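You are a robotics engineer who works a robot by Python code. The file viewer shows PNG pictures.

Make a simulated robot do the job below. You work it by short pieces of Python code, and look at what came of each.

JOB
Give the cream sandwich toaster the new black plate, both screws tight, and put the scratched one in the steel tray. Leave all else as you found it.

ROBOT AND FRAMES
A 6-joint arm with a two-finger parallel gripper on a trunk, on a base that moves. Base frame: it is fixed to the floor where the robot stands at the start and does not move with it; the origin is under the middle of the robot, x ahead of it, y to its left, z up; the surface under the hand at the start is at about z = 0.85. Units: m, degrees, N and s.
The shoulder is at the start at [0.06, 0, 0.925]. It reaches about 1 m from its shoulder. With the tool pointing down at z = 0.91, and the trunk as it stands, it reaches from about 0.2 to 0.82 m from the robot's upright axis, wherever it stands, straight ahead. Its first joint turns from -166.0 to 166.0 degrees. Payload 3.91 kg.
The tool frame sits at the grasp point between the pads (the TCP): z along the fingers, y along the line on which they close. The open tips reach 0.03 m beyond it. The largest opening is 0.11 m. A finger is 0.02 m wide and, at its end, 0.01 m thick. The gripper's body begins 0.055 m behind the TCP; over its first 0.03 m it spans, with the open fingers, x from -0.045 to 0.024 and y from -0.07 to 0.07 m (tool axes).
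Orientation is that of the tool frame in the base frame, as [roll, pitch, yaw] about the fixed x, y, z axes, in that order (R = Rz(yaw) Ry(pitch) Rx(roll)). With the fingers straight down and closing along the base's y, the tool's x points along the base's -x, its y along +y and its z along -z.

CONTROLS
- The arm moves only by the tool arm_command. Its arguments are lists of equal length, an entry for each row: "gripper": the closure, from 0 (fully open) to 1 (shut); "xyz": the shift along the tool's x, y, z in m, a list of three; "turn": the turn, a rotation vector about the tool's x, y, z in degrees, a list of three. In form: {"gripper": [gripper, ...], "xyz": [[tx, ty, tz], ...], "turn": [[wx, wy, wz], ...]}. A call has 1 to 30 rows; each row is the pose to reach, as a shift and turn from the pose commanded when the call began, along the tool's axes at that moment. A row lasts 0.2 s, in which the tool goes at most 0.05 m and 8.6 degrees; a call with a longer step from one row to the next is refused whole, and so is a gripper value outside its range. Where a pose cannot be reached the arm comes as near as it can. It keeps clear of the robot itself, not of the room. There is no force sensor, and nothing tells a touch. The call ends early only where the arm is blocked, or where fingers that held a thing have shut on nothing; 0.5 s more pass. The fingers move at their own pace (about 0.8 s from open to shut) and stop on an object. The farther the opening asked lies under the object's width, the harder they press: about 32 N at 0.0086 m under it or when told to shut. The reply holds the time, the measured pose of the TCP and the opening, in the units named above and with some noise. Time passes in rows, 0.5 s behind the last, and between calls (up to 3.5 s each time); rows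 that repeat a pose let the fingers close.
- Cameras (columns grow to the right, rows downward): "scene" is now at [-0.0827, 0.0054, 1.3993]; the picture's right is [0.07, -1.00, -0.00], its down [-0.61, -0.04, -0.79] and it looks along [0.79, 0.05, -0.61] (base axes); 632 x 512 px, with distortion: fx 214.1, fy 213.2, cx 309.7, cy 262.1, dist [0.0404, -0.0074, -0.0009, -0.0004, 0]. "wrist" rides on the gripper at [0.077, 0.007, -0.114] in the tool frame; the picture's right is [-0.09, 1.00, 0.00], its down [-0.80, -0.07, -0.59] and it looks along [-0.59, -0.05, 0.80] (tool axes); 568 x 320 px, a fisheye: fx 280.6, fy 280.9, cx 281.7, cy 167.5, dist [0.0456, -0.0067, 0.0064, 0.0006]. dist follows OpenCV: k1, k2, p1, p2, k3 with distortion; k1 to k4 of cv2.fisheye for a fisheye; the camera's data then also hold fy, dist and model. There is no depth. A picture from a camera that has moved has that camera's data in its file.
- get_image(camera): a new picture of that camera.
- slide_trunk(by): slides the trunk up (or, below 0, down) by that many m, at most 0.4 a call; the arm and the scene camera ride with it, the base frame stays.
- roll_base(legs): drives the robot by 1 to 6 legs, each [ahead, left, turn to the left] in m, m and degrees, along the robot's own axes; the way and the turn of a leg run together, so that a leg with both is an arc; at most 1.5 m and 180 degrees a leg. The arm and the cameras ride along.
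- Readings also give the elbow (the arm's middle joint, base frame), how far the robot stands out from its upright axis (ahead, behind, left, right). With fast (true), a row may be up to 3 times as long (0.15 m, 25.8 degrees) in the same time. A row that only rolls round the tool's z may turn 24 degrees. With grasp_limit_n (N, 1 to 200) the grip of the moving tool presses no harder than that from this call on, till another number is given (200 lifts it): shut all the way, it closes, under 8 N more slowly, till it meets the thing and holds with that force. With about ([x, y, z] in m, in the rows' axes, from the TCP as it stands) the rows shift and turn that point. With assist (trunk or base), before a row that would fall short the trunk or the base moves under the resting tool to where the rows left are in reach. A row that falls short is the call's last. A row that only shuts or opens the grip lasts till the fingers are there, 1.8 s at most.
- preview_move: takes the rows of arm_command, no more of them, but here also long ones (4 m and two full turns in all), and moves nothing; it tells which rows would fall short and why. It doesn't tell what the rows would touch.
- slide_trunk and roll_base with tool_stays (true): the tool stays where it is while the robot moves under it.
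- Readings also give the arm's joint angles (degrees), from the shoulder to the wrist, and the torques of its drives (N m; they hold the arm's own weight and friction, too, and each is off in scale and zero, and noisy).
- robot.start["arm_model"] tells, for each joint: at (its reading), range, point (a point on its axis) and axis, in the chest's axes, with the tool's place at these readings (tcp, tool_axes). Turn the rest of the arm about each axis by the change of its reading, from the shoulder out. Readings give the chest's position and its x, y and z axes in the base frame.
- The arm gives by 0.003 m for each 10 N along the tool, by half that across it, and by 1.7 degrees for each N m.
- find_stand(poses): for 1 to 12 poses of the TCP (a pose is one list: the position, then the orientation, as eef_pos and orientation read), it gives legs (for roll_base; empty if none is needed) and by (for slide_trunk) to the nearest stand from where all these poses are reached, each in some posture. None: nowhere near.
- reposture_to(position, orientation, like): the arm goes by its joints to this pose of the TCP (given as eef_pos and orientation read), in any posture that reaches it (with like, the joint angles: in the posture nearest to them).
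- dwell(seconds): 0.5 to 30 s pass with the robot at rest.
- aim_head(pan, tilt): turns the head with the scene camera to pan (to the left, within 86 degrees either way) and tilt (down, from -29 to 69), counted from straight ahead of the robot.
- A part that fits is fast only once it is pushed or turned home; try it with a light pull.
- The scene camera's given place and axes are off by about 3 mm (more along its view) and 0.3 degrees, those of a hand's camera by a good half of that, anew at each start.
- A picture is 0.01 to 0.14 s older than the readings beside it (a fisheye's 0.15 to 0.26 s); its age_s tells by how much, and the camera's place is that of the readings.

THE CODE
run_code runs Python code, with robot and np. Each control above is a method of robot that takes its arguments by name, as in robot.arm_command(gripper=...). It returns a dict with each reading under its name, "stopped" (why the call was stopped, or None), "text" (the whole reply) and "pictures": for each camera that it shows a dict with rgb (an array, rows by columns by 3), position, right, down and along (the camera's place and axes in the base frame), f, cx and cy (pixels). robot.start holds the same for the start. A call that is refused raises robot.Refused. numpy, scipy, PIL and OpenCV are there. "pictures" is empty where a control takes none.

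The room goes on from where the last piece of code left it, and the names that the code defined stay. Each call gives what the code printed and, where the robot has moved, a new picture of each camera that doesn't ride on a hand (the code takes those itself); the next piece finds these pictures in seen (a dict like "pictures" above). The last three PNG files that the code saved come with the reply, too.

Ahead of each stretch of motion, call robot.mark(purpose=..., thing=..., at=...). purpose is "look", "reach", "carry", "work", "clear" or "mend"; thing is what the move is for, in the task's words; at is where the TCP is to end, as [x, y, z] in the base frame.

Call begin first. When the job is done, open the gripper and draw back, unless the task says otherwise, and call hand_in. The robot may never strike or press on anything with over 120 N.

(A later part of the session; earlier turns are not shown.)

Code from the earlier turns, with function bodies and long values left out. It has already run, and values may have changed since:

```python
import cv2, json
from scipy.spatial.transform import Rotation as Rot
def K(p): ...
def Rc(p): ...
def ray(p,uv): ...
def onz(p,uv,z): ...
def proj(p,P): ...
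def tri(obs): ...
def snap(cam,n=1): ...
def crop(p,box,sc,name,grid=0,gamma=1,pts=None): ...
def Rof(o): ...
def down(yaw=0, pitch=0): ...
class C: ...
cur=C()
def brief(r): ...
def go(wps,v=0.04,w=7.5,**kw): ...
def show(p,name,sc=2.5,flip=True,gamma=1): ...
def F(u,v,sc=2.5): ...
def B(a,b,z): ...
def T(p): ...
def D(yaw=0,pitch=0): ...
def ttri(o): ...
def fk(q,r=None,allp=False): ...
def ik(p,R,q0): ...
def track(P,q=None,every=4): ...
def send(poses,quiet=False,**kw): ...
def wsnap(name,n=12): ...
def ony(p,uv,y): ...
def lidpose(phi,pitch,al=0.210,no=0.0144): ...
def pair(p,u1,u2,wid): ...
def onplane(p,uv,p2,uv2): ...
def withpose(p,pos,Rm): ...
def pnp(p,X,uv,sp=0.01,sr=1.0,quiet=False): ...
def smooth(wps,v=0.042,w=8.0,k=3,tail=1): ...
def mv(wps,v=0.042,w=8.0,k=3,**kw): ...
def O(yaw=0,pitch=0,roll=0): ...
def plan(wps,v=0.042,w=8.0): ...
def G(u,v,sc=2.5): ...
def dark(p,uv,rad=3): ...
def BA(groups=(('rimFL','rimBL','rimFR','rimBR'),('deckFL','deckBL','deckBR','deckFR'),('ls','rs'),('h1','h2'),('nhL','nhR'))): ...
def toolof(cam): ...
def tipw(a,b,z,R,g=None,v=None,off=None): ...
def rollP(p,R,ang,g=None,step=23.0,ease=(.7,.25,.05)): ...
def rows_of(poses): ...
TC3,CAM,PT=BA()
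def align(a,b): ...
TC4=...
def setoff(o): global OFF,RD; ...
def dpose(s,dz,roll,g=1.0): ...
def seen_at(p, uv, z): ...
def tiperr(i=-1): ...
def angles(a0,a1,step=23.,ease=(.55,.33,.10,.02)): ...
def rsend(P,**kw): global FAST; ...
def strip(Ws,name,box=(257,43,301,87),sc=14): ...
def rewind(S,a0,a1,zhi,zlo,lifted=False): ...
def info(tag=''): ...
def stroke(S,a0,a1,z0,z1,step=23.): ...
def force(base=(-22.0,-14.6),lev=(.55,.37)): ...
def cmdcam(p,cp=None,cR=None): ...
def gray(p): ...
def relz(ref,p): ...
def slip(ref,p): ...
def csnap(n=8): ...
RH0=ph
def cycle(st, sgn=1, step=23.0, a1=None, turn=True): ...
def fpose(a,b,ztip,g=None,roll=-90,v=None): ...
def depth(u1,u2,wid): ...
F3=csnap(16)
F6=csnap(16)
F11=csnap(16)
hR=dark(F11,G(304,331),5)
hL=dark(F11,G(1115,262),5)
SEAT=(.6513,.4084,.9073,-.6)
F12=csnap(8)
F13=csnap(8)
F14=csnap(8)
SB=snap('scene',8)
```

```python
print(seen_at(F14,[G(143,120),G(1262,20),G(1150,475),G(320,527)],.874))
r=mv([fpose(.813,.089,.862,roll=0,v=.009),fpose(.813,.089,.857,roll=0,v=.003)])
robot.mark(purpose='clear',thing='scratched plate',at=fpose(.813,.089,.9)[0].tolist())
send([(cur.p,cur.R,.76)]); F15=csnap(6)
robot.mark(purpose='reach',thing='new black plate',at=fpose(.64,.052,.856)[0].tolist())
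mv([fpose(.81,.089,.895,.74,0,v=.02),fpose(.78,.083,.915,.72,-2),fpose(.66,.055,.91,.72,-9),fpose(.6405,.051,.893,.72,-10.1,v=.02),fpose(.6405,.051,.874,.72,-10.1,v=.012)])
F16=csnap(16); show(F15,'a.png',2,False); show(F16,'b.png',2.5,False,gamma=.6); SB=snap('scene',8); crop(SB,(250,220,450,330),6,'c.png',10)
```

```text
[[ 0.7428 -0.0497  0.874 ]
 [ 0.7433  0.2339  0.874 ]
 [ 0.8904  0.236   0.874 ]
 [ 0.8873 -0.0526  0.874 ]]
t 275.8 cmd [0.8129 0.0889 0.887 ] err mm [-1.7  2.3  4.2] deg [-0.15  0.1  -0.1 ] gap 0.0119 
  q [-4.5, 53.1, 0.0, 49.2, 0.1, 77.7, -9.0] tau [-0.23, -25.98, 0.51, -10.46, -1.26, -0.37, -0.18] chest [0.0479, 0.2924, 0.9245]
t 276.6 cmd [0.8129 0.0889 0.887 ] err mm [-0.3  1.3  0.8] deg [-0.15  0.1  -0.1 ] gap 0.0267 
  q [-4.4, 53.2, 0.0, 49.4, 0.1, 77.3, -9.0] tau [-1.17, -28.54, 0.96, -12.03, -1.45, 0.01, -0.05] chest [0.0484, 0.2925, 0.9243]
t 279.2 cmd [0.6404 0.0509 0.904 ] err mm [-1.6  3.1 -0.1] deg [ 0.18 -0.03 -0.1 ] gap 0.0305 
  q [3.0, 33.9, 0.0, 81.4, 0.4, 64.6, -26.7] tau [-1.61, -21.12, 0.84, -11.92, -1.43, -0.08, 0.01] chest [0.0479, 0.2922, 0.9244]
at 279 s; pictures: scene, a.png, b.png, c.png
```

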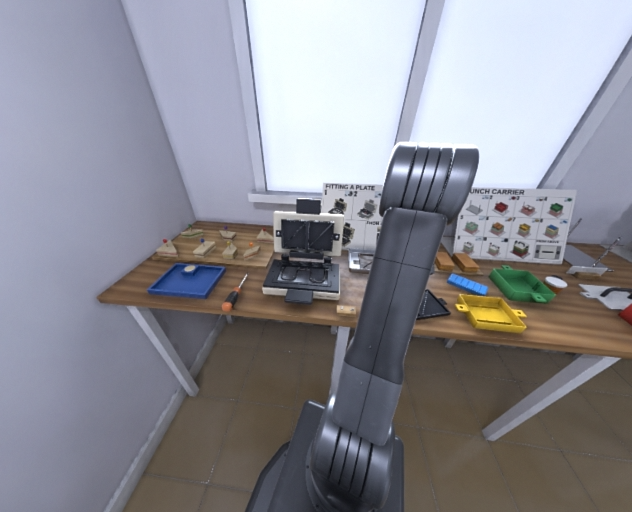

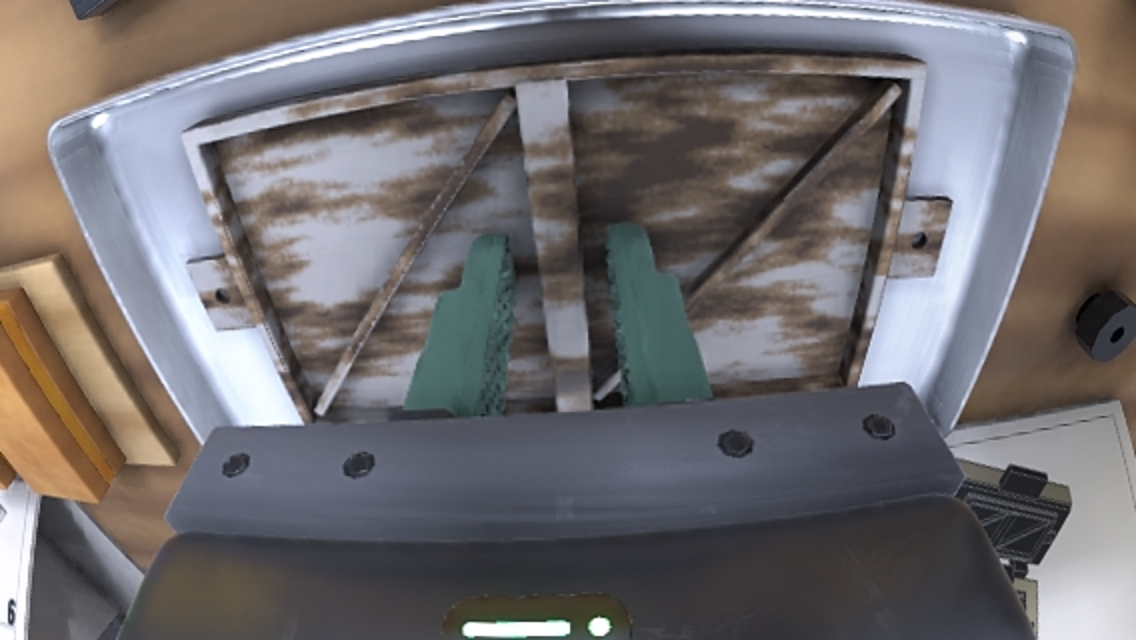

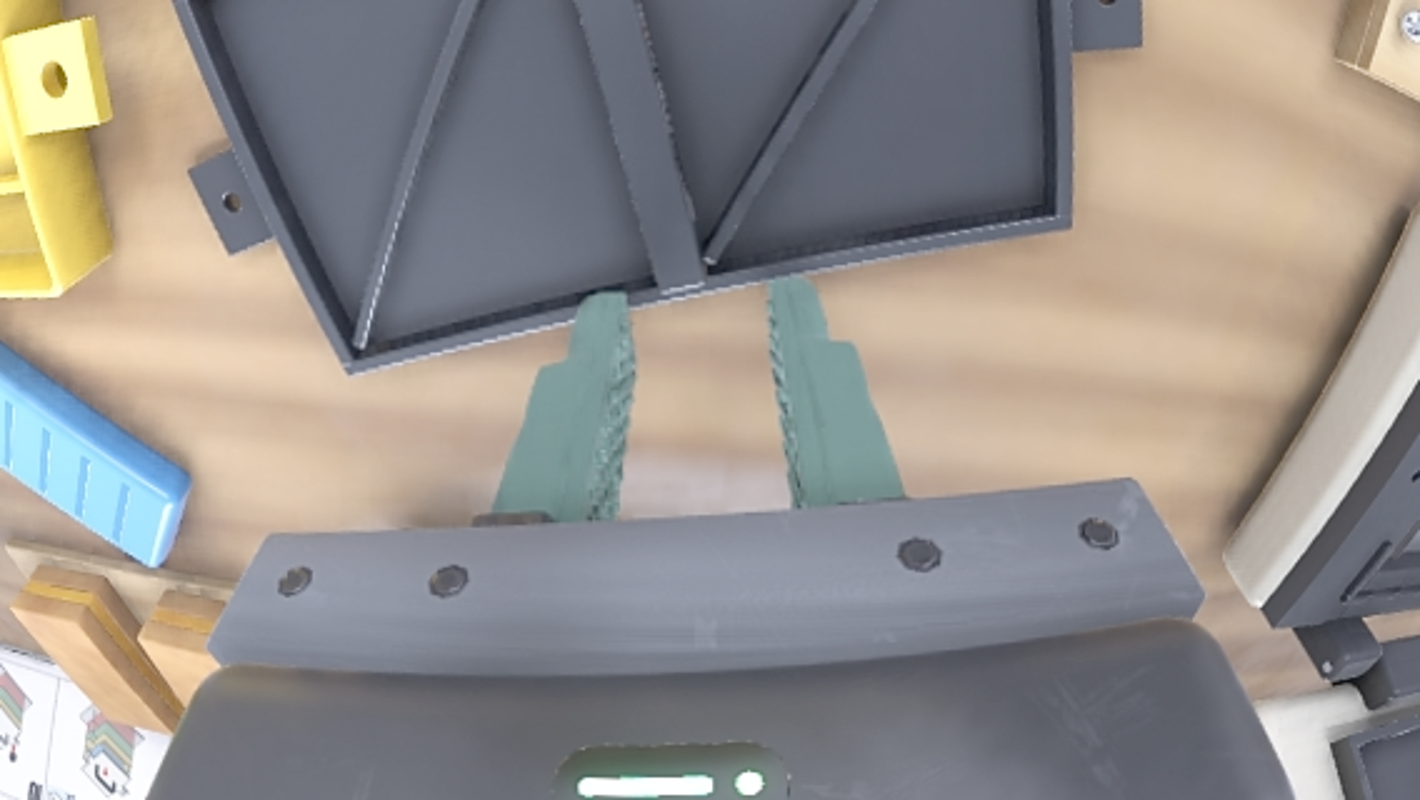

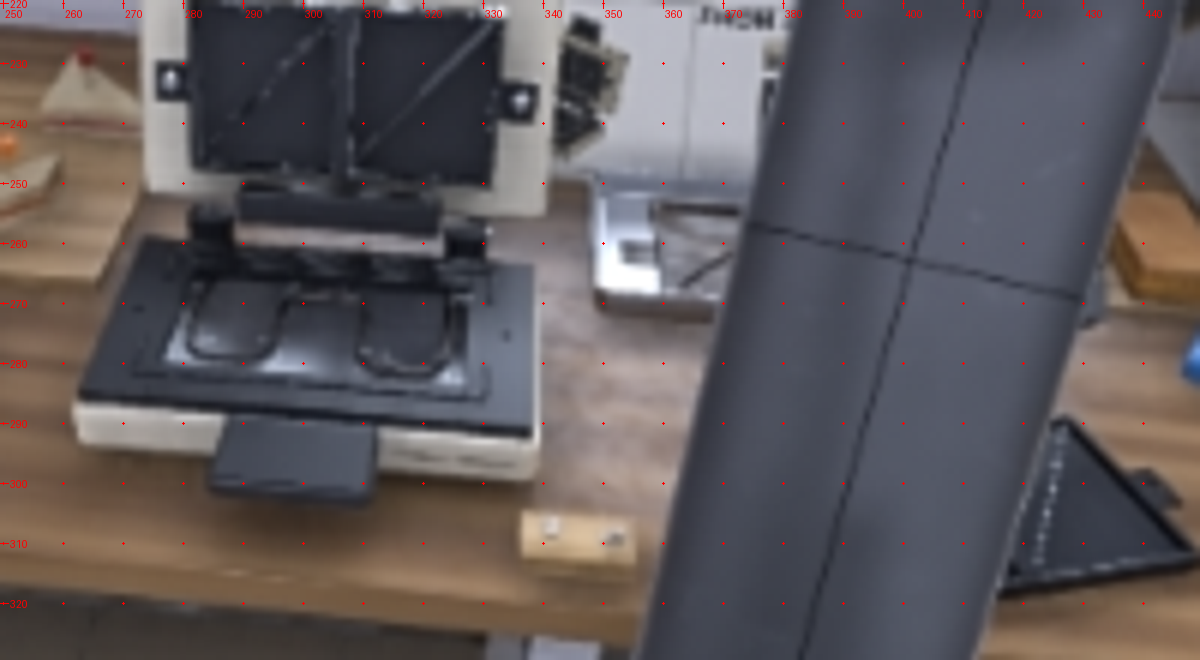

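```python
m,yw=depth(G(347,375),G(1072,228),.1995); print(m,yw, cur.p[2]-m[2])
c=seen_at(F16,[G(347,375),G(1072,228)],.8630); h=seen_at(F16,[G(232,202),G(1108,-2)],.855); print(c,h)
dv=(c[1]-c[0]); dv/=np.linalg.norm(dv); ang=np.degrees(np.arctan2(-dv[0],dv[1])); ctr=c.mean(0)-.05715*np.array([dv[1],-dv[0],0]); print(ang,ctr,h.mean(0))
robot.mark(purpose='reach',thing='new black plate',at=fpose(ctr[0],ctr[1],.856)[0].tolist())
mv([fpose((ctr[0]+.6405)/2,(ctr[1]+.051)/2,.879,.72,-(ang+10)/2),fpose(ctr[0],ctr[1],.873,.72,-ang)],v=.018)
F17=csnap(16); show(F17,'b.png',2.5,False,gamma=.6)
```

```text
[ 0.0005 -0.0039  0.0428] 7.7 0.8612008894192839
[[ 0.6697 -0.0466  0.863 ]
 [ 0.6098  0.1412  0.863 ]] [[ 0.6208 -0.0772  0.855 ]
 [ 0.5533  0.1383  0.855 ]]
17.696248613645565 [0.5853 0.0299 0.863 ] [0.587  0.0306 0.855 ]
t 280.9 cmd [0.5853 0.0298 0.903 ] err mm [-2.1  0.1  0.3] deg [-0.15  0.13 -0.1 ] gap 0.0305 
  q [7.6, 29.6, 0.0, 88.6, 0.1, 61.6, -38.7] tau [-0.9, -18.7, 0.99, -11.6, -1.37, -0.07, -0.06] chest [0.0476, 0.292, 0.9244]
at 281 s; pictures: scene, b.png
```

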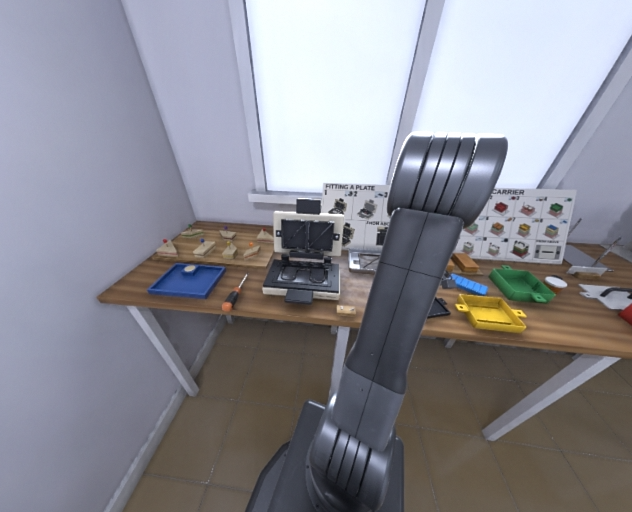

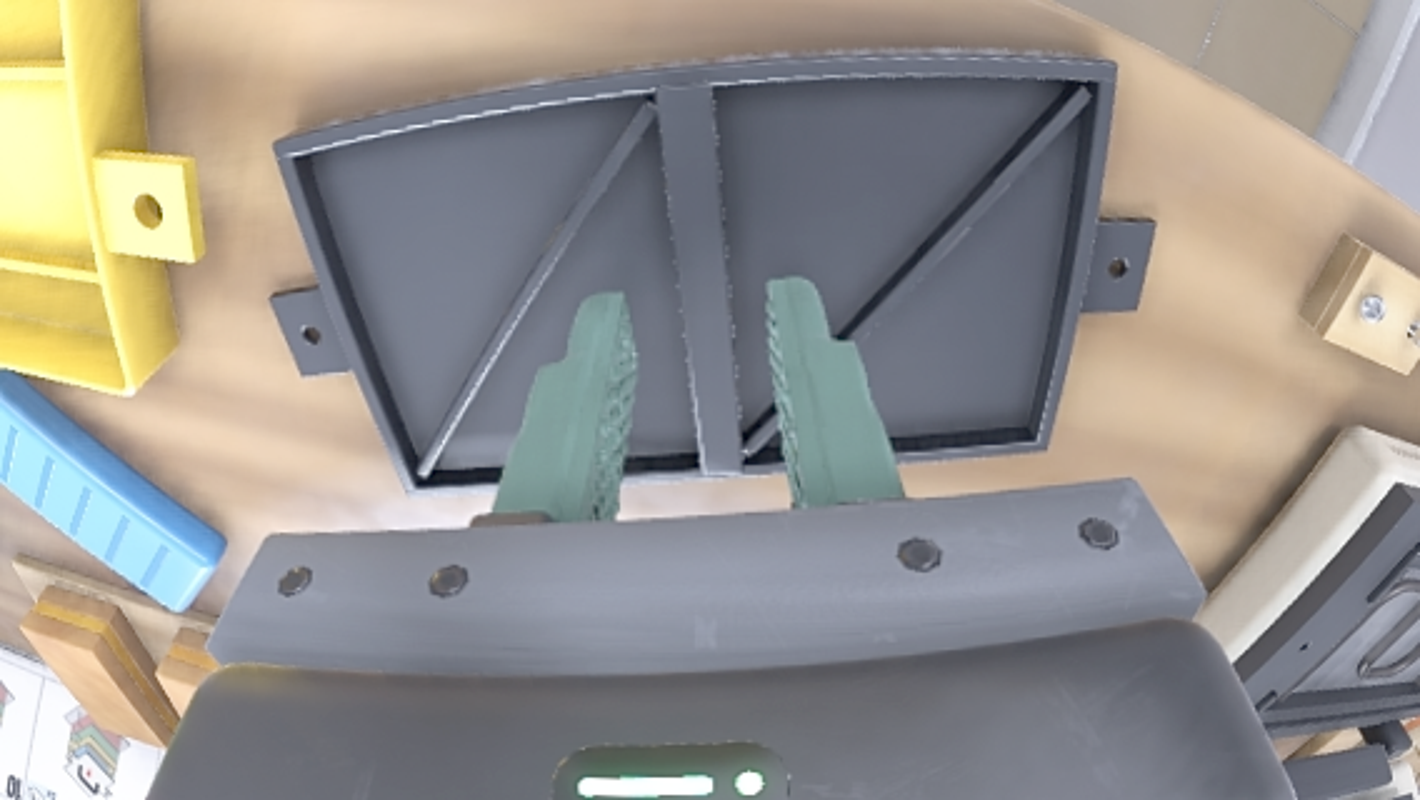

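```python
m,yw=depth(G(311,334),G(1119,267),.2275); print(m,yw,depth(G(273,146),G(1117,64),.1995),depth(G(408,494),G(1047,449),.1995))
Rg=cur.R*Rot.from_euler('z',-yw,degrees=True); pg=cur.p+cur.R.apply(m-np.array([0,0,.0312]))
r=send([(pg+np.array([0,0,z]),Rg,g) for z,g in ((.011,.74),(.004,.77),(.0005,.79),(0,.8),(0,1.0))])
robot.mark(purpose='carry',thing='new black plate to the toaster',at=fpose(*SEAT[:3])[0].tolist())
if abs(r['finger_gap']-.012)<.002:
    tg=T(pg)
    mv([fpose(tg[0],tg[1],.875,roll=-ang,v=.012),fpose(.60,.06,.945,roll=-14,v=.03),fpose(.625,.16,.96,roll=-8),fpose(.649,.385,.955,roll=-1),fpose(SEAT[0],SEAT[1],.938,roll=SEAT[3],v=.02),fpose(SEAT[0],SEAT[1],SEAT[2]+.009,roll=SEAT[3],v=.01)])
F18=csnap(16); show(F18,'b.png',2.5,False,gamma=.55); show(F12,'a.png',2.5,False,gamma=.7); crop(F17,(525,100,568,145),20,'c.png',5)
```

```text
[-0.0003  0.0009  0.0478] 0.27 (array([0.0554, 0.0008, 0.0412]), np.float64(0.31)) (array([-0.0574,  0.001 ,  0.0413]), np.float64(0.14))
t 282.6 cmd [0.5853 0.0308 0.8864] err mm [-0.5  0.7 -1.1] deg [-0.12  0.04 -0.07] gap 0.0114 
  q [7.5, 31.1, 0.0, 89.7, 0.2, 59.3, -39.0] tau [-0.7, -19.98, 0.78, -11.18, -1.61, -0.08, -0.08] chest [0.0477, 0.2921, 0.9244]
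t 287.1 cmd [0.6512 0.4083 0.9463] err mm [0.3 2.2 1.3] deg [-0.25 -0.2   0.1 ] gap 0.0114 
  q [-38.8, 30.2, 0.0, 79.7, -0.1, 69.8, 24.7] tau [-1.06, -21.71, 0.68, -14.64, -1.64, 0.03, 0.0] chest [0.0489, 0.2935, 0.9246]
at 287 s; pictures: scene, b.png, a.png, c.png
```

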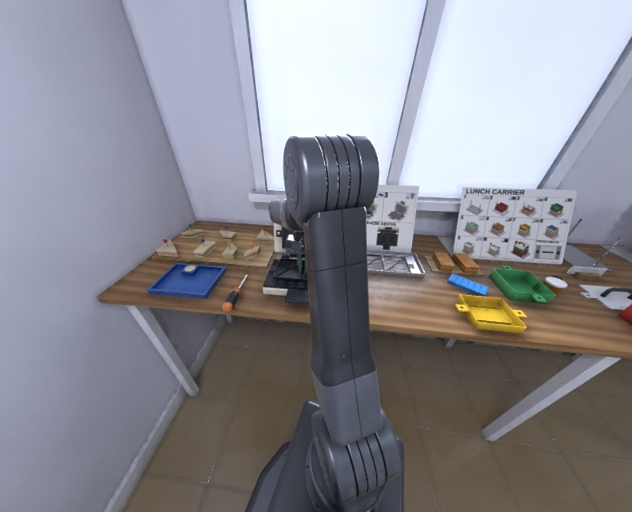

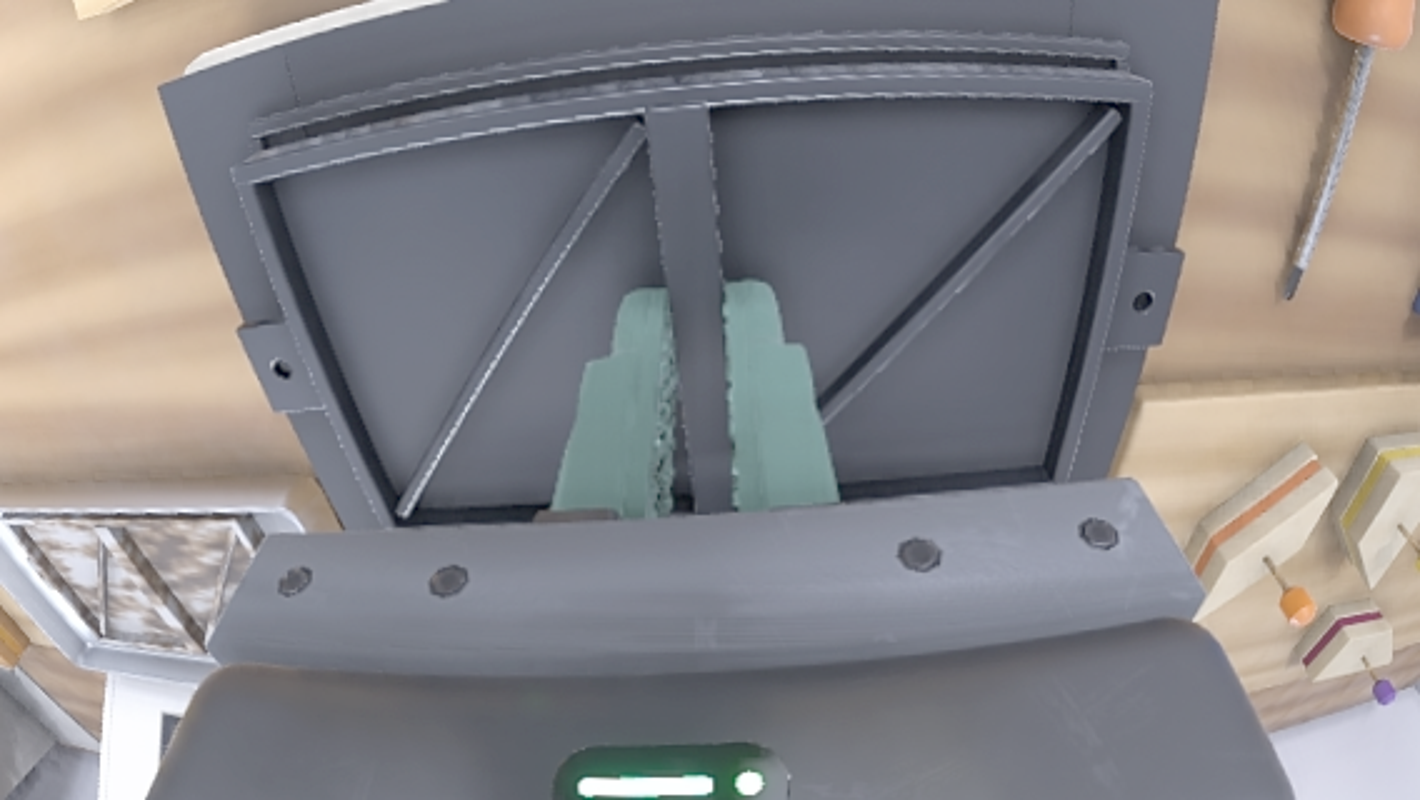

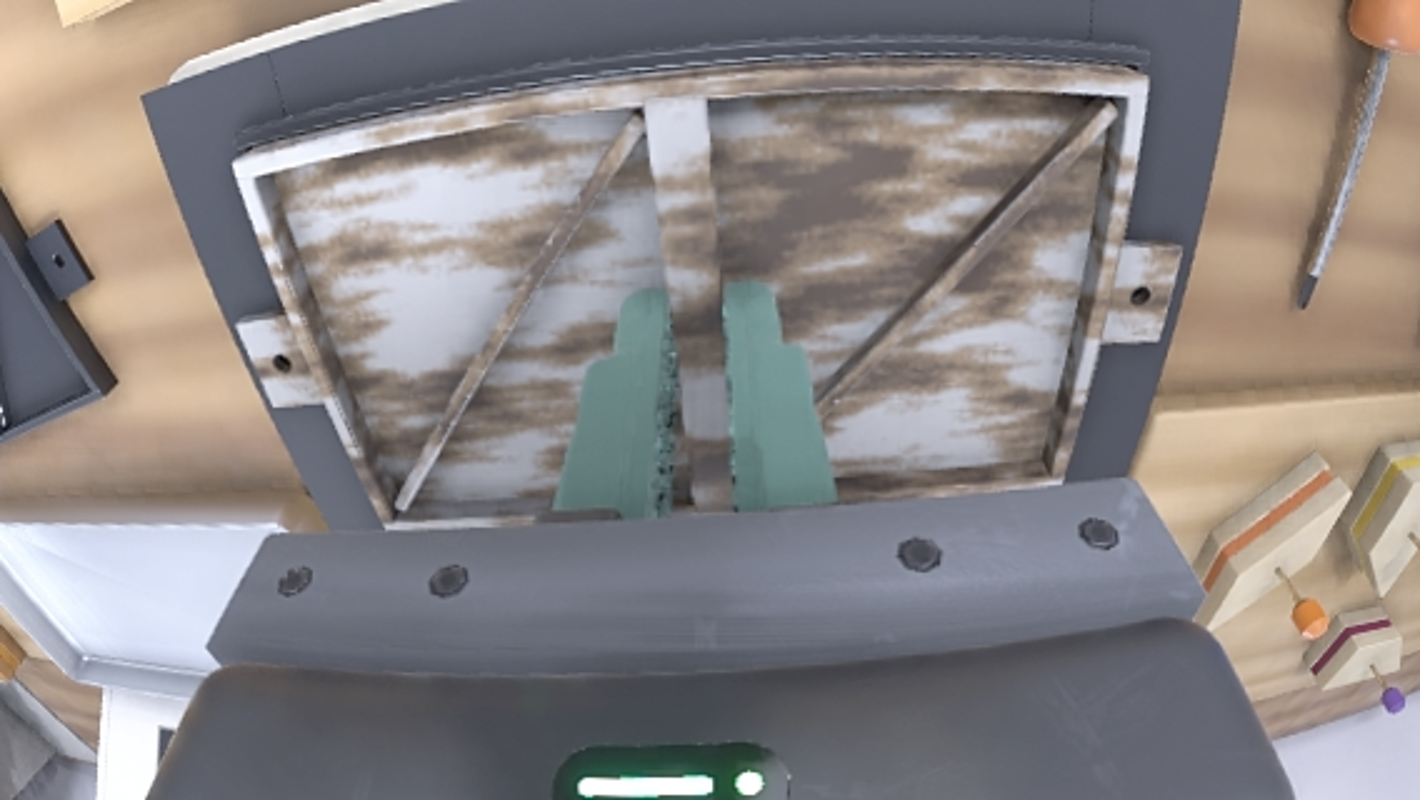

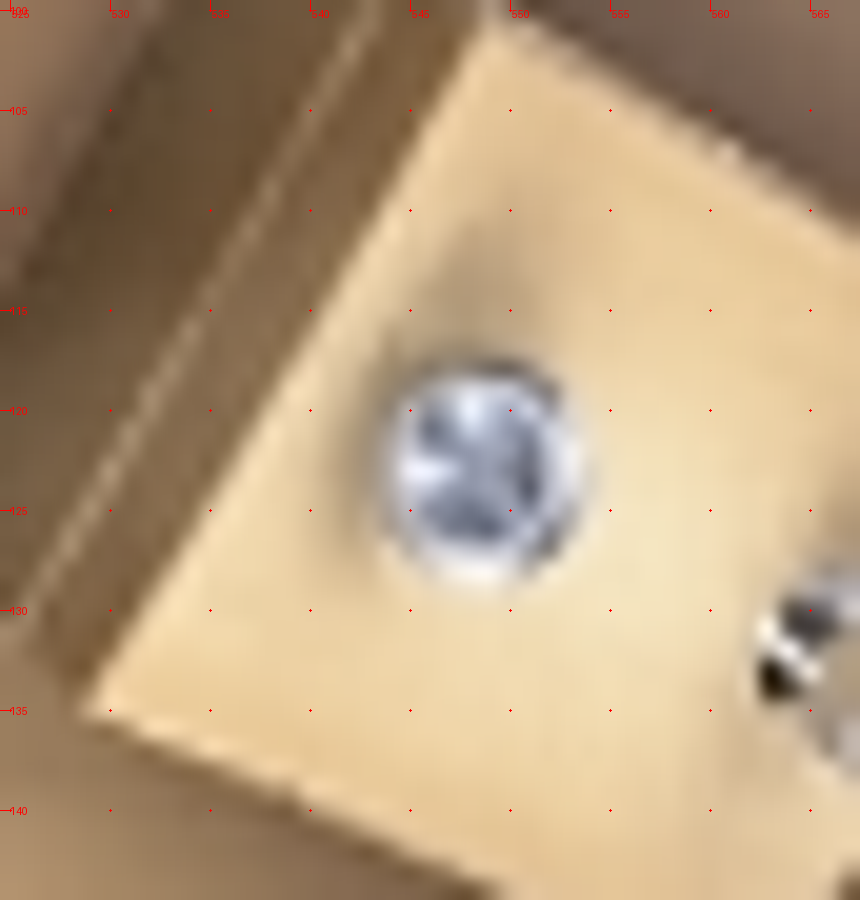

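```python
def lk(ref,p,f,guess=None,win=15):
    f=np.array(f,np.float32); g=f.copy() if guess is None else np.array(guess,np.float32)
    f1,st,_=cv2.calcOpticalFlowPyrLK(gray(ref),gray(p),f,g.copy(),winSize=(win,win),maxLevel=0,flags=cv2.OPTFLOW_USE_INITIAL_FLOW); return f1
c12=cmdcam(F12)
fs=[((142,97),(158,89),.902),((1303,305),(1290,296),.856),((1309,618),(1297,604),.922),((1393,700),(1384,691),.923),((1154,398),(1140,388),.862),((1316,452),(1305,443),.888),((1385,55),(1368,46),.865),((69,28),(88,20),.866),((243,132),(254,120),.905),((1150,52),(1129,44),.905)]
X12=np.array([onz(c12,[G(*a)],z)[0] for a,b,z in fs]); U12=[G(*a) for a,b,z in fs]
def platepose(p,cam,uR,uL):
    uR=dark(p,uR,5); uL=dark(p,uL,5); P=onz(cam,[uR,uL],.9); s=.2275/np.linalg.norm(P[1]-P[0]); Q=T(cam['position']+(P-cam['position'])*s); return Q
c18=pnp(cmdcam(F18),X12,lk(F12,F18,U12,[G(*b) for a,b,z in fs]),sp=.003,sr=.3)
Qo=platepose(F12,c12,G(281,363),G(1141,295)); Qn=platepose(F18,c18,G(281,369),G(1144,301)); print(Qo,Qn,(Qo-Qn)*1e3)
print(T(onz(c12,[G(256,178),G(1129,98)],Qo[0,2]+.0078)),T(onz(c18,[G(254,185),G(1133,104)],Qn[0,2]+.0078)))
```

```text
dpos mm [-0.8  1.1 -1.2] drot [-0.13 -0.22  0.15] res [0.6 0.3 0.2 0.3 1.3 0.6 0.3 0.2 3.1 0.3]
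[[0.653  0.2943 0.9047]
 [0.6508 0.5218 0.9047]] [[0.6548 0.2951 0.9145]
 [0.651  0.5225 0.9145]] [[-1.767  -0.7506 -9.8139]
 [-0.2596 -0.7308 -9.8139]]
[[0.6009 0.3135 0.9125]
 [0.5991 0.5026 0.9125]] [[0.602  0.3144 0.9223]
 [0.5994 0.5033 0.9223]]
at 287 s; pictures: none, as the robot has not moved
```

```python
NS=(SEAT[0]-.0009,SEAT[1]-.0008,.9063,-.3)
r=send([fpose(NS[0],NS[1],NS[2]+z,1.0,NS[3]) for z in (.008,.005,.0025,.0008,0,0)])
F19=csnap(16); show(F19,'b.png',2.5,False,gamma=.55)
c19=pnp(cmdcam(F19),X12,lk(F12,F19,U12),sp=.003,sr=.3)
Qn=platepose(F19,c19,G(281,369),G(1144,301)); print((Qo-Qn)*1e3)
```

```text
t 288.4 cmd [0.6503 0.4075 0.9363] err mm [-0.3  1.1  3.2] deg [-0.45 -0.2  -0.3 ] gap 0.0114 
  q [-38.6, 30.5, 0.0, 80.4, -0.3, 68.8, 25.1] tau [-1.52, -16.53, 0.84, -9.97, -0.68, -0.1, 0.01] chest [0.0485, 0.2931, 0.9247]
dpos mm [-0.3 -0.5  3.4] drot [-0.27 -0.23 -0.01] res [0.3 0.3 0.1 0.1 0.1 0.1 0.4 0.3 5.1 0.9]
[[-0.3635  2.1896 -4.1648]
 [-0.6291  2.1871 -4.1648]]
at 288 s; pictures: scene, b.png
```

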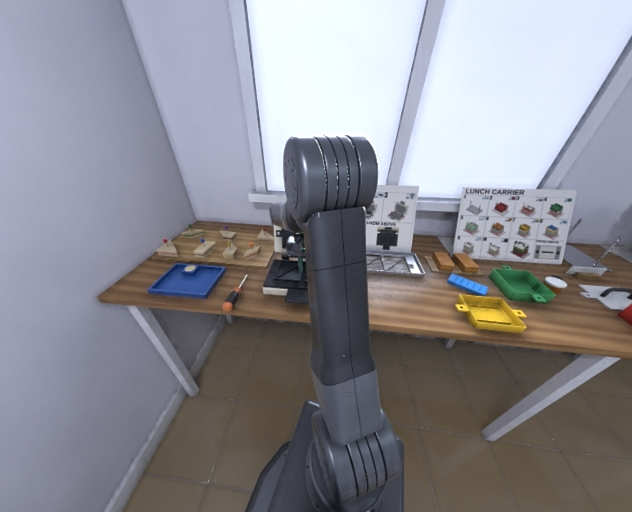

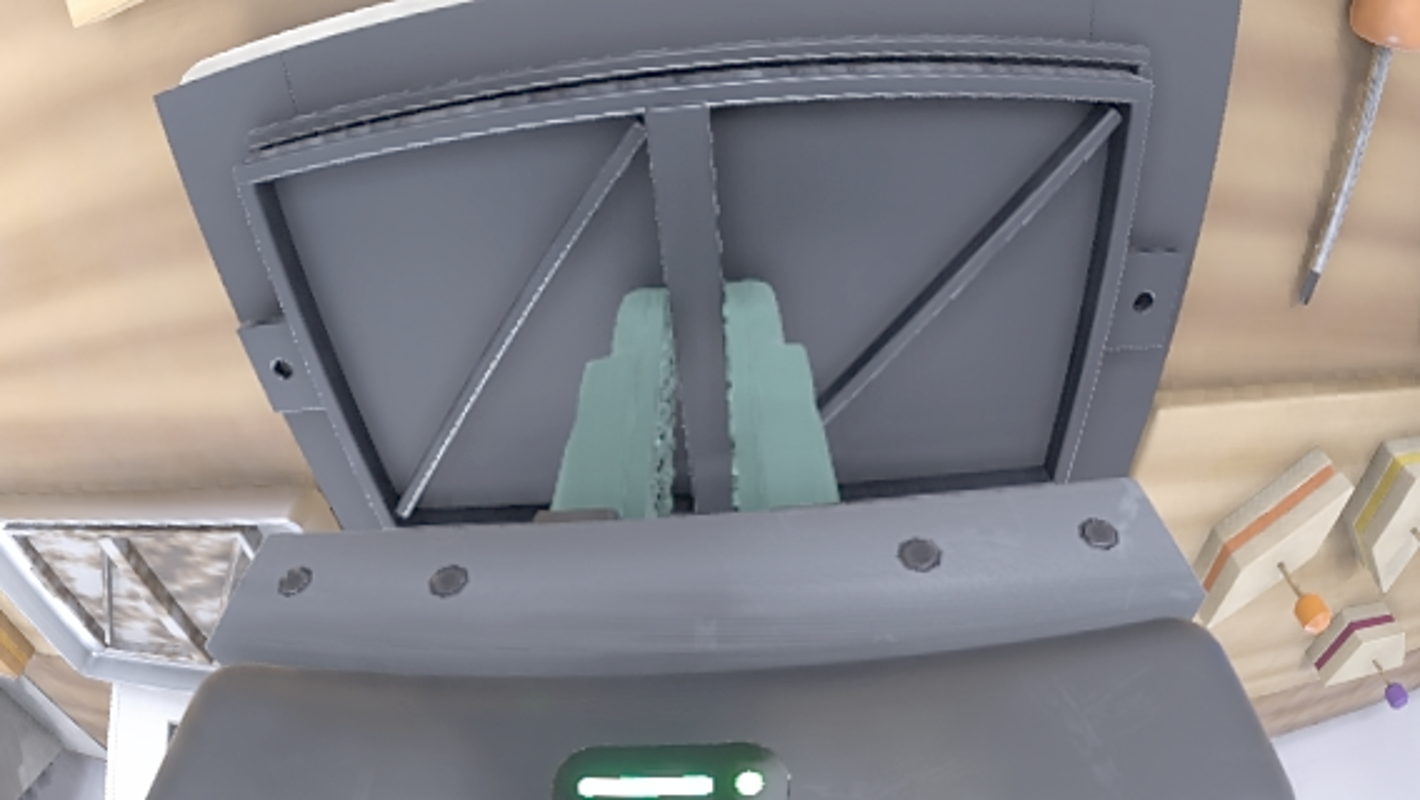

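```python
N0=NS; NS=(N0[0]-.0003,N0[1]+.0016,.9064,-.3)
r=send([fpose(N0[0],N0[1]+.0005,NS[2]+.003,1.0,NS[3])]+[fpose(NS[0],NS[1],NS[2]+z,1.0,NS[3]) for z in (.0036,.003,.0015,.0003,0)])
F19=csnap(16); show(F19,'b.png',2.5,False,gamma=.55)
c19=pnp(cmdcam(F19),X12,lk(F12,F19,U12),sp=.003,sr=.3)
Qn=platepose(F19,c19,G(281,369),G(1144,301)); print((Qo-Qn)*1e3)
```

```text
t 289.7 cmd [0.65   0.4091 0.9364] err mm [-0.8 -0.1  0.1] deg [-0.25  0.   -0.2 ] gap 0.0114 
  q [-38.7, 30.7, 0.0, 80.8, 0.0, 68.4, 25.1] tau [-1.2, -21.03, 1.04, -13.78, -1.77, -0.19, 0.02] chest [0.049, 0.2935, 0.9246]
dpos mm [-0.8 -0.   1. ] drot [-0.28 -0.22  0.01] res [0.2 0.1 0.1 0.1 0.2 0.2 0.1 0.2 0.4 0.1]
[[ 0.4306 -0.0934 -2.0076]
 [ 0.2715 -0.0949 -2.0076]]
at 290 s; pictures: scene, b.png
```

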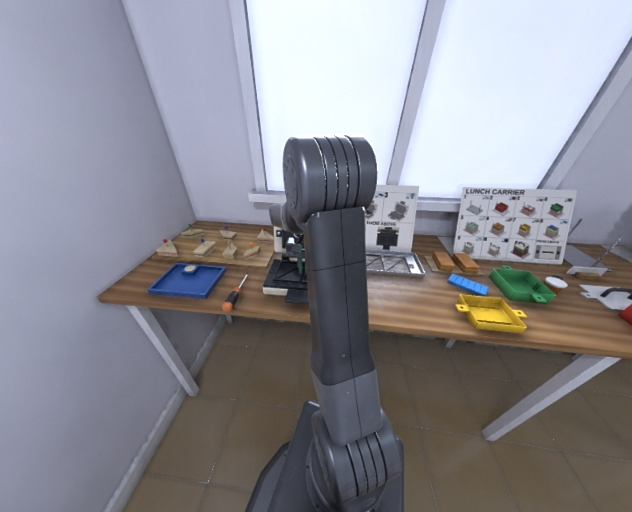

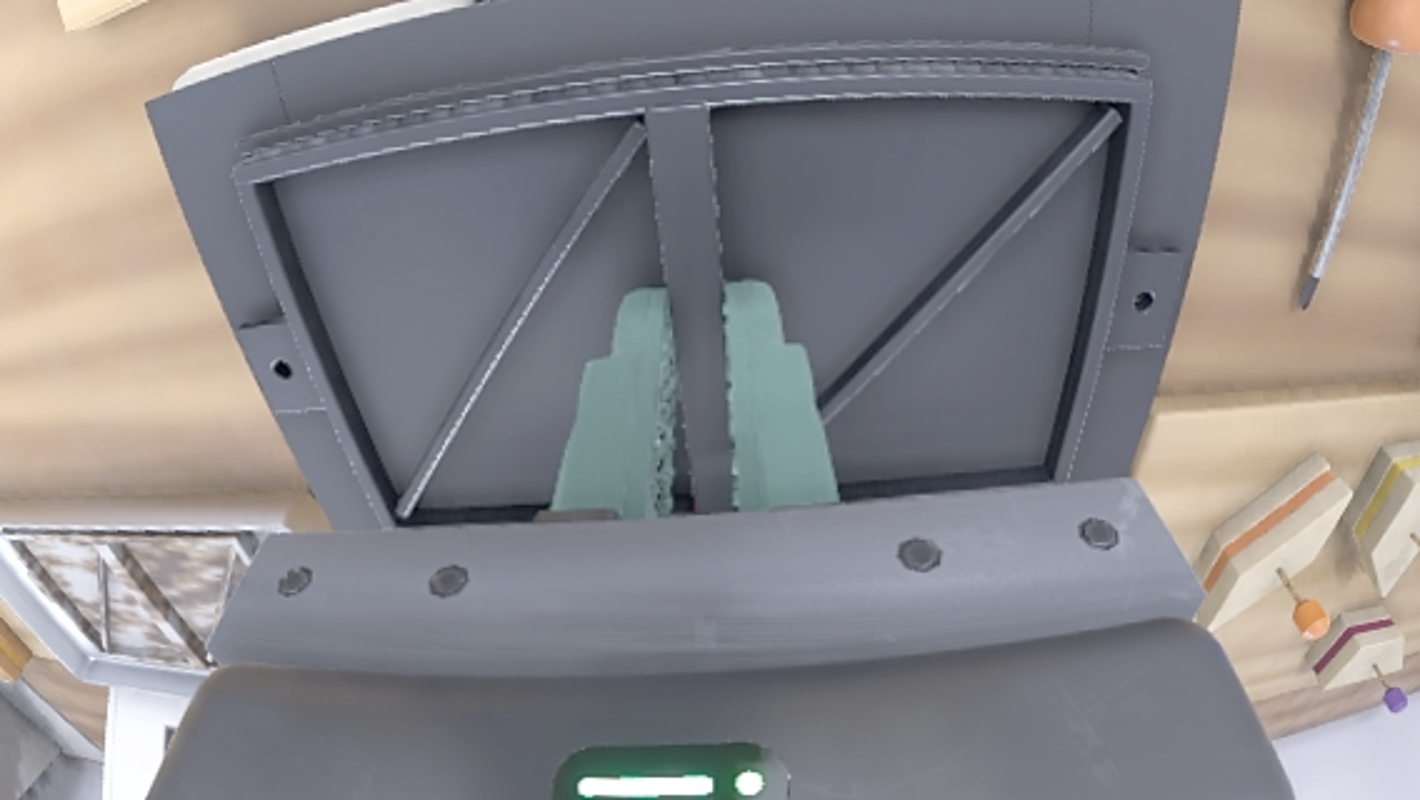

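```python
robot.mark(purpose='work',thing='new black plate (press home)',at=fpose(NS[0],NS[1],NS[2]-.003)[0].tolist())
r=send([fpose(NS[0]+.0003,NS[1],NS[2]+z,1.0,NS[3]) for z in (-.0015,-.0028,-.0032)])
F19=csnap(12)
c19=pnp(cmdcam(F19),X12,lk(F12,F19,U12),sp=.003,sr=.3)
Qn=platepose(F19,c19,G(281,369),G(1144,301)); print((Qo-Qn)*1e3)
if abs((Qo-Qn)[0,2])<.0012:
    robot.mark(purpose='clear',thing='new black plate',at=fpose(NS[0],NS[1],.94)[0].tolist())
    send([fpose(NS[0]+.0003,NS[1],NS[2]-.002,1.0,NS[3]),fpose(NS[0]+.0003,NS[1],NS[2]-.002,.8,NS[3])])
    F20=csnap(16); show(F20,'b.png',2.5,False,gamma=.55)
    c20=pnp(cmdcam(F20),X12,lk(F12,F20,U12),sp=.003,sr=.3)
    Qn=platepose(F20,c20,G(281,369),G(1144,301)); print((Qo-Qn)*1e3)
```

```text
t 290.5 cmd [0.6503 0.4091 0.9332] err mm [-1.1 -0.3  3.2] deg [-0.25  0.   -0.2 ] gap 0.0114 
  q [-38.7, 30.8, 0.0, 80.7, 0.0, 68.4, 25.1] tau [-2.0, -14.71, 0.89, -8.73, -0.56, -0.49, -0.01] chest [0.0484, 0.2932, 0.9248]
dpos mm [-0.8 -0.3  2.7] drot [-0.24 -0.12 -0.05] res [0.2 0.2 0.  0.1 0.3 0.2 0.2 0.2 0.4 0.4]
[[ 0.6227 -0.0048 -0.3092]
 [ 0.1077 -0.0092 -0.3092]]
t 291.4 cmd [0.6503 0.4091 0.9344] err mm [ 0.3  0.3 -1.1] deg [-0.35  0.   -0.2 ] gap 0.0216 
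  q [-38.8, 30.9, 0.0, 80.8, -0.1, 68.1, 25.2] tau [-1.81, -18.77, 0.41, -11.35, -1.06, -0.18, -0.04] chest [0.0487, 0.2933, 0.9245]
dpos mm [-0.2  0.8 -0.1] drot [-0.36 -0.02 -0.07] res [ 0.4  0.2  0.4  0.5  0.6  0.1  0.7  0.4  5.8 61.2]
[[ 0.2011 -0.1699 -0.5896]
 [-0.268  -0.174  -0.5896]]
at 291 s; pictures: scene, b.png
```

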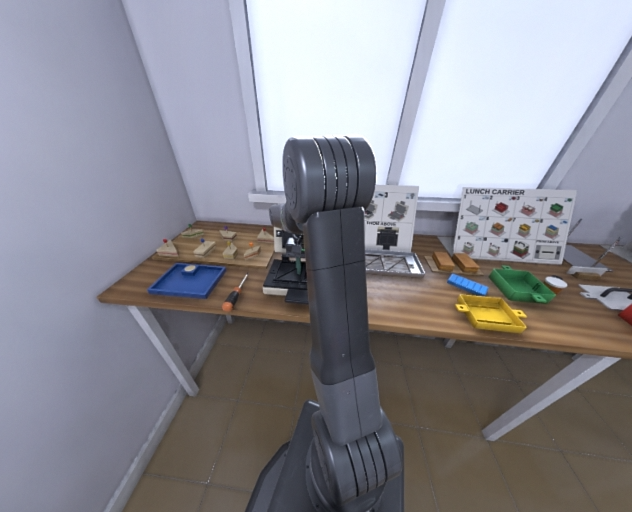

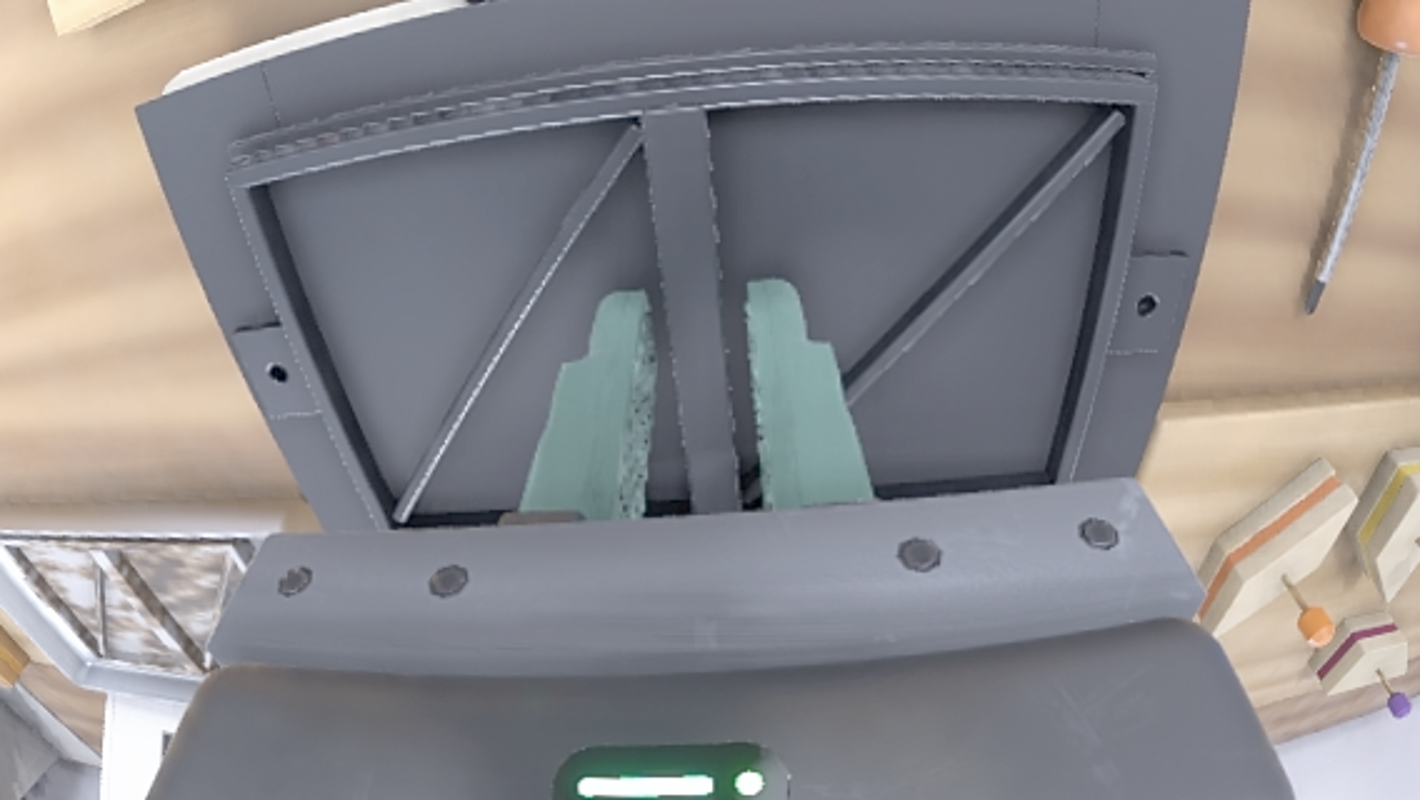

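```python
robot.mark(purpose='reach',thing='first screw in the block',at=fpose(.5287,.2672,.8675)[0].tolist())
mv([fpose(NS[0],NS[1],.93,.8,0,v=.015),fpose(.63,.385,.95,.8,-6),fpose(.55,.285,.945,.8,-24),fpose(.536,.268,.915,.8,-36,v=.02)])
G0=csnap(16)
mv([fpose(.529,.2672,.893,.8,-84),fpose(.5287,.2672,.881,.8,-90,v=.007)])
G1=csnap(16)
crop(G0,(215,45,305,115),12,'a.png',5); crop(G1,(240,50,320,140),11,'b.png',5,pts=proj(TC4,[[0,0,.039]]))
```

```text
t 294.6 cmd [0.5359 0.2679 0.945 ] err mm [-0.5  1.6  0.5] deg [-0.25  0.1  -0.1 ] gap 0.0214 
  q [-25.7, 13.8, 0.0, 102.4, 0.0, 63.8, -23.8] tau [-1.64, -10.9, 0.47, -11.79, -1.37, -0.1, 0.02] chest [0.0493, 0.2919, 0.9247]
t 296.8 cmd [0.5286 0.2671 0.911 ] err mm [ 0.7  1.6 -0.2] deg [-0.25  0.   -0.2 ] gap 0.0214 
  q [-25.7, 16.1, 0.0, 106.4, 0.0, 57.3, -77.7] tau [-1.38, -11.53, 0.78, -10.48, -1.34, -0.13, 0.01] chest [0.0494, 0.292, 0.9247]
at 297 s; pictures: scene, a.png, b.png
```

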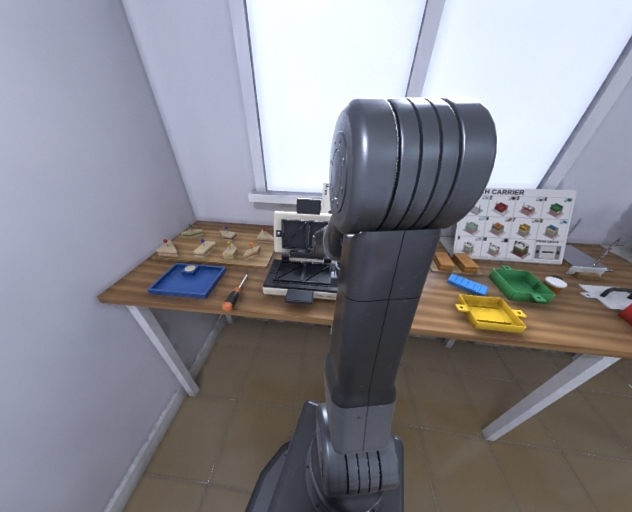

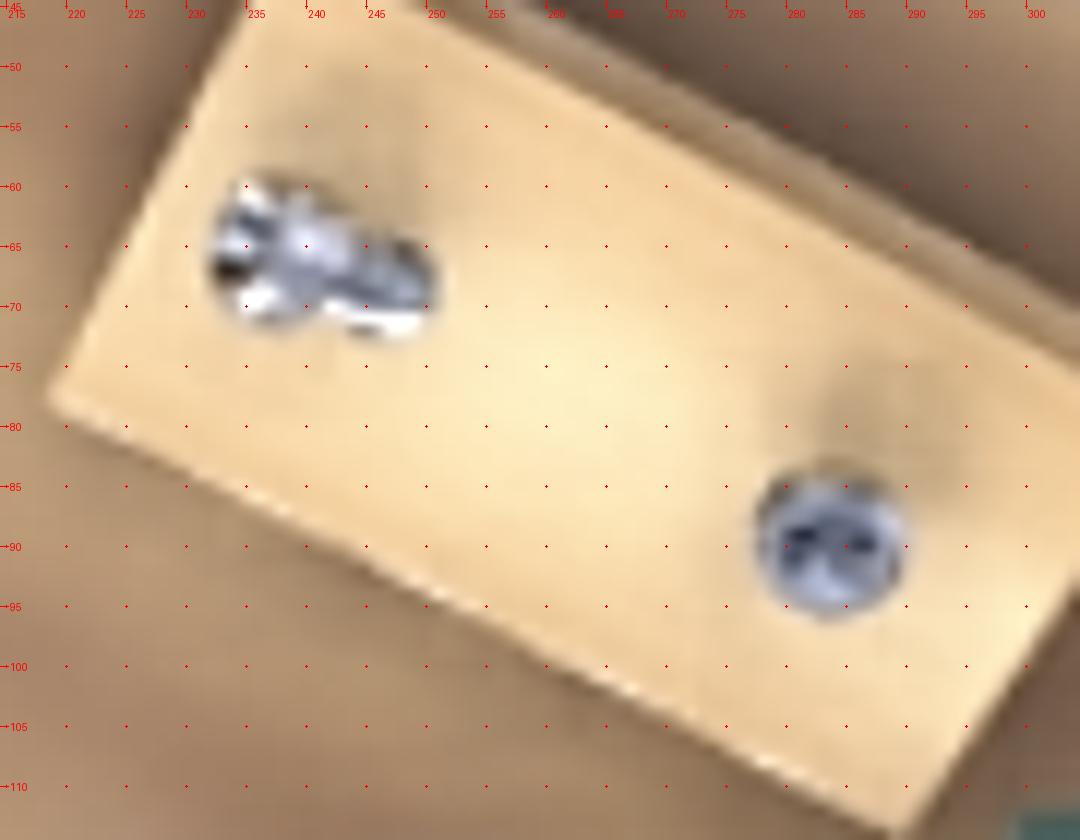

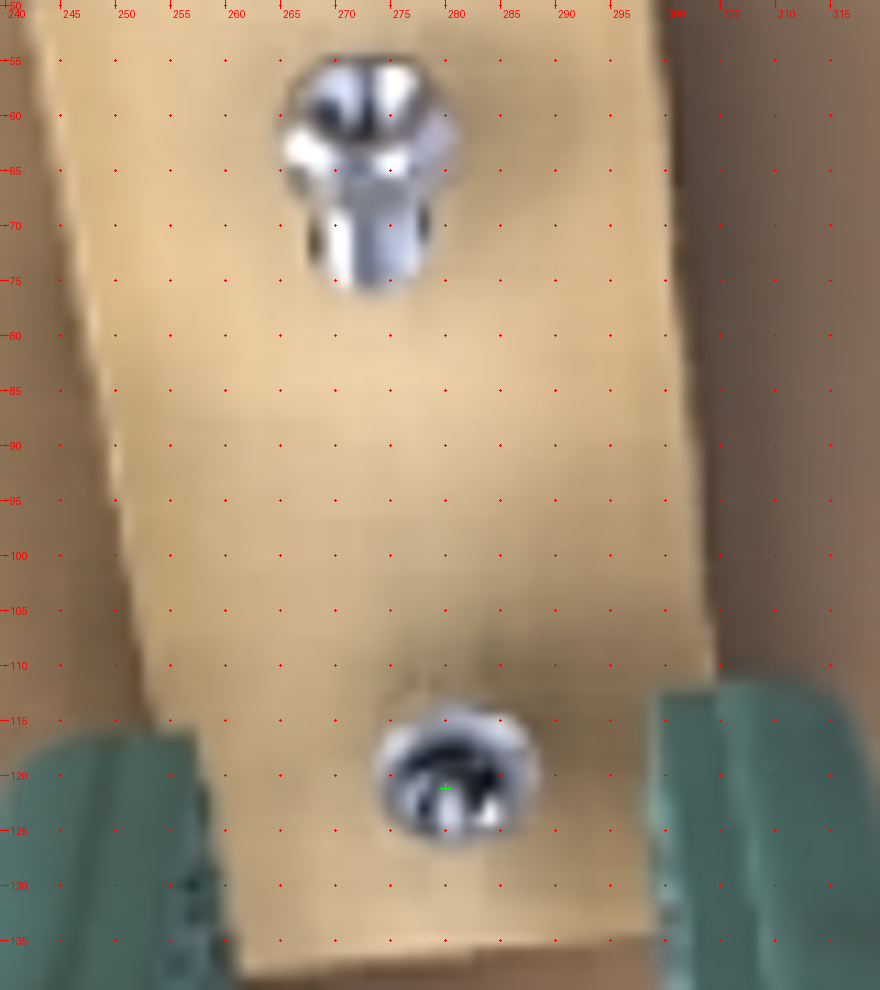

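```python
c3=cmdcam(F3); zb=.8645
blk=onz(c3,[G(612,125),G(753,111)],zb); holes=onz(c3,[(274.5,71.4),(278.7,117.5)],zb); print(T(blk),T(holes))
crop(G1,(225,30,325,150),8,'a.png',5); crop(G0,(205,25,325,125),8,'b.png',5)
cg0,cg1=cmdcam(G0),cmdcam(G1)
for n,a,b in [('corner BL',(289.3,115),(261,138.5)),('head1',(283.6,90.4),(281,120.8)),('head2',(234.7,65),(272.8,58.5)),('tip2',(248.7,68.3),(273.3,73.3))]: print(n,ttri([(cg0,a),(cg1,b)]))
```

```text
[[0.5443 0.2227 0.8645]
 [0.5129 0.2225 0.8645]] [[0.529  0.2373 0.8645]
 [0.5294 0.2672 0.8645]]
corner BL (array([0.5427, 0.2796, 0.8714]), [array([-0.2, -1.5]), array([-1.1,  1.4])])
head1 (array([0.5282, 0.2661, 0.8741]), [array([-0.1, -0.3]), array([-0.2,  0.3])])
head2 (array([0.5292, 0.2284, 0.8725]), [array([-0.1, -0.4]), array([-0.3,  0.4])])
tip2 (array([0.5297, 0.2387, 0.8647]), [array([0.2, 0.7]), array([ 0.5, -0.7])])
at 297 s; pictures: a.png, b.png
```

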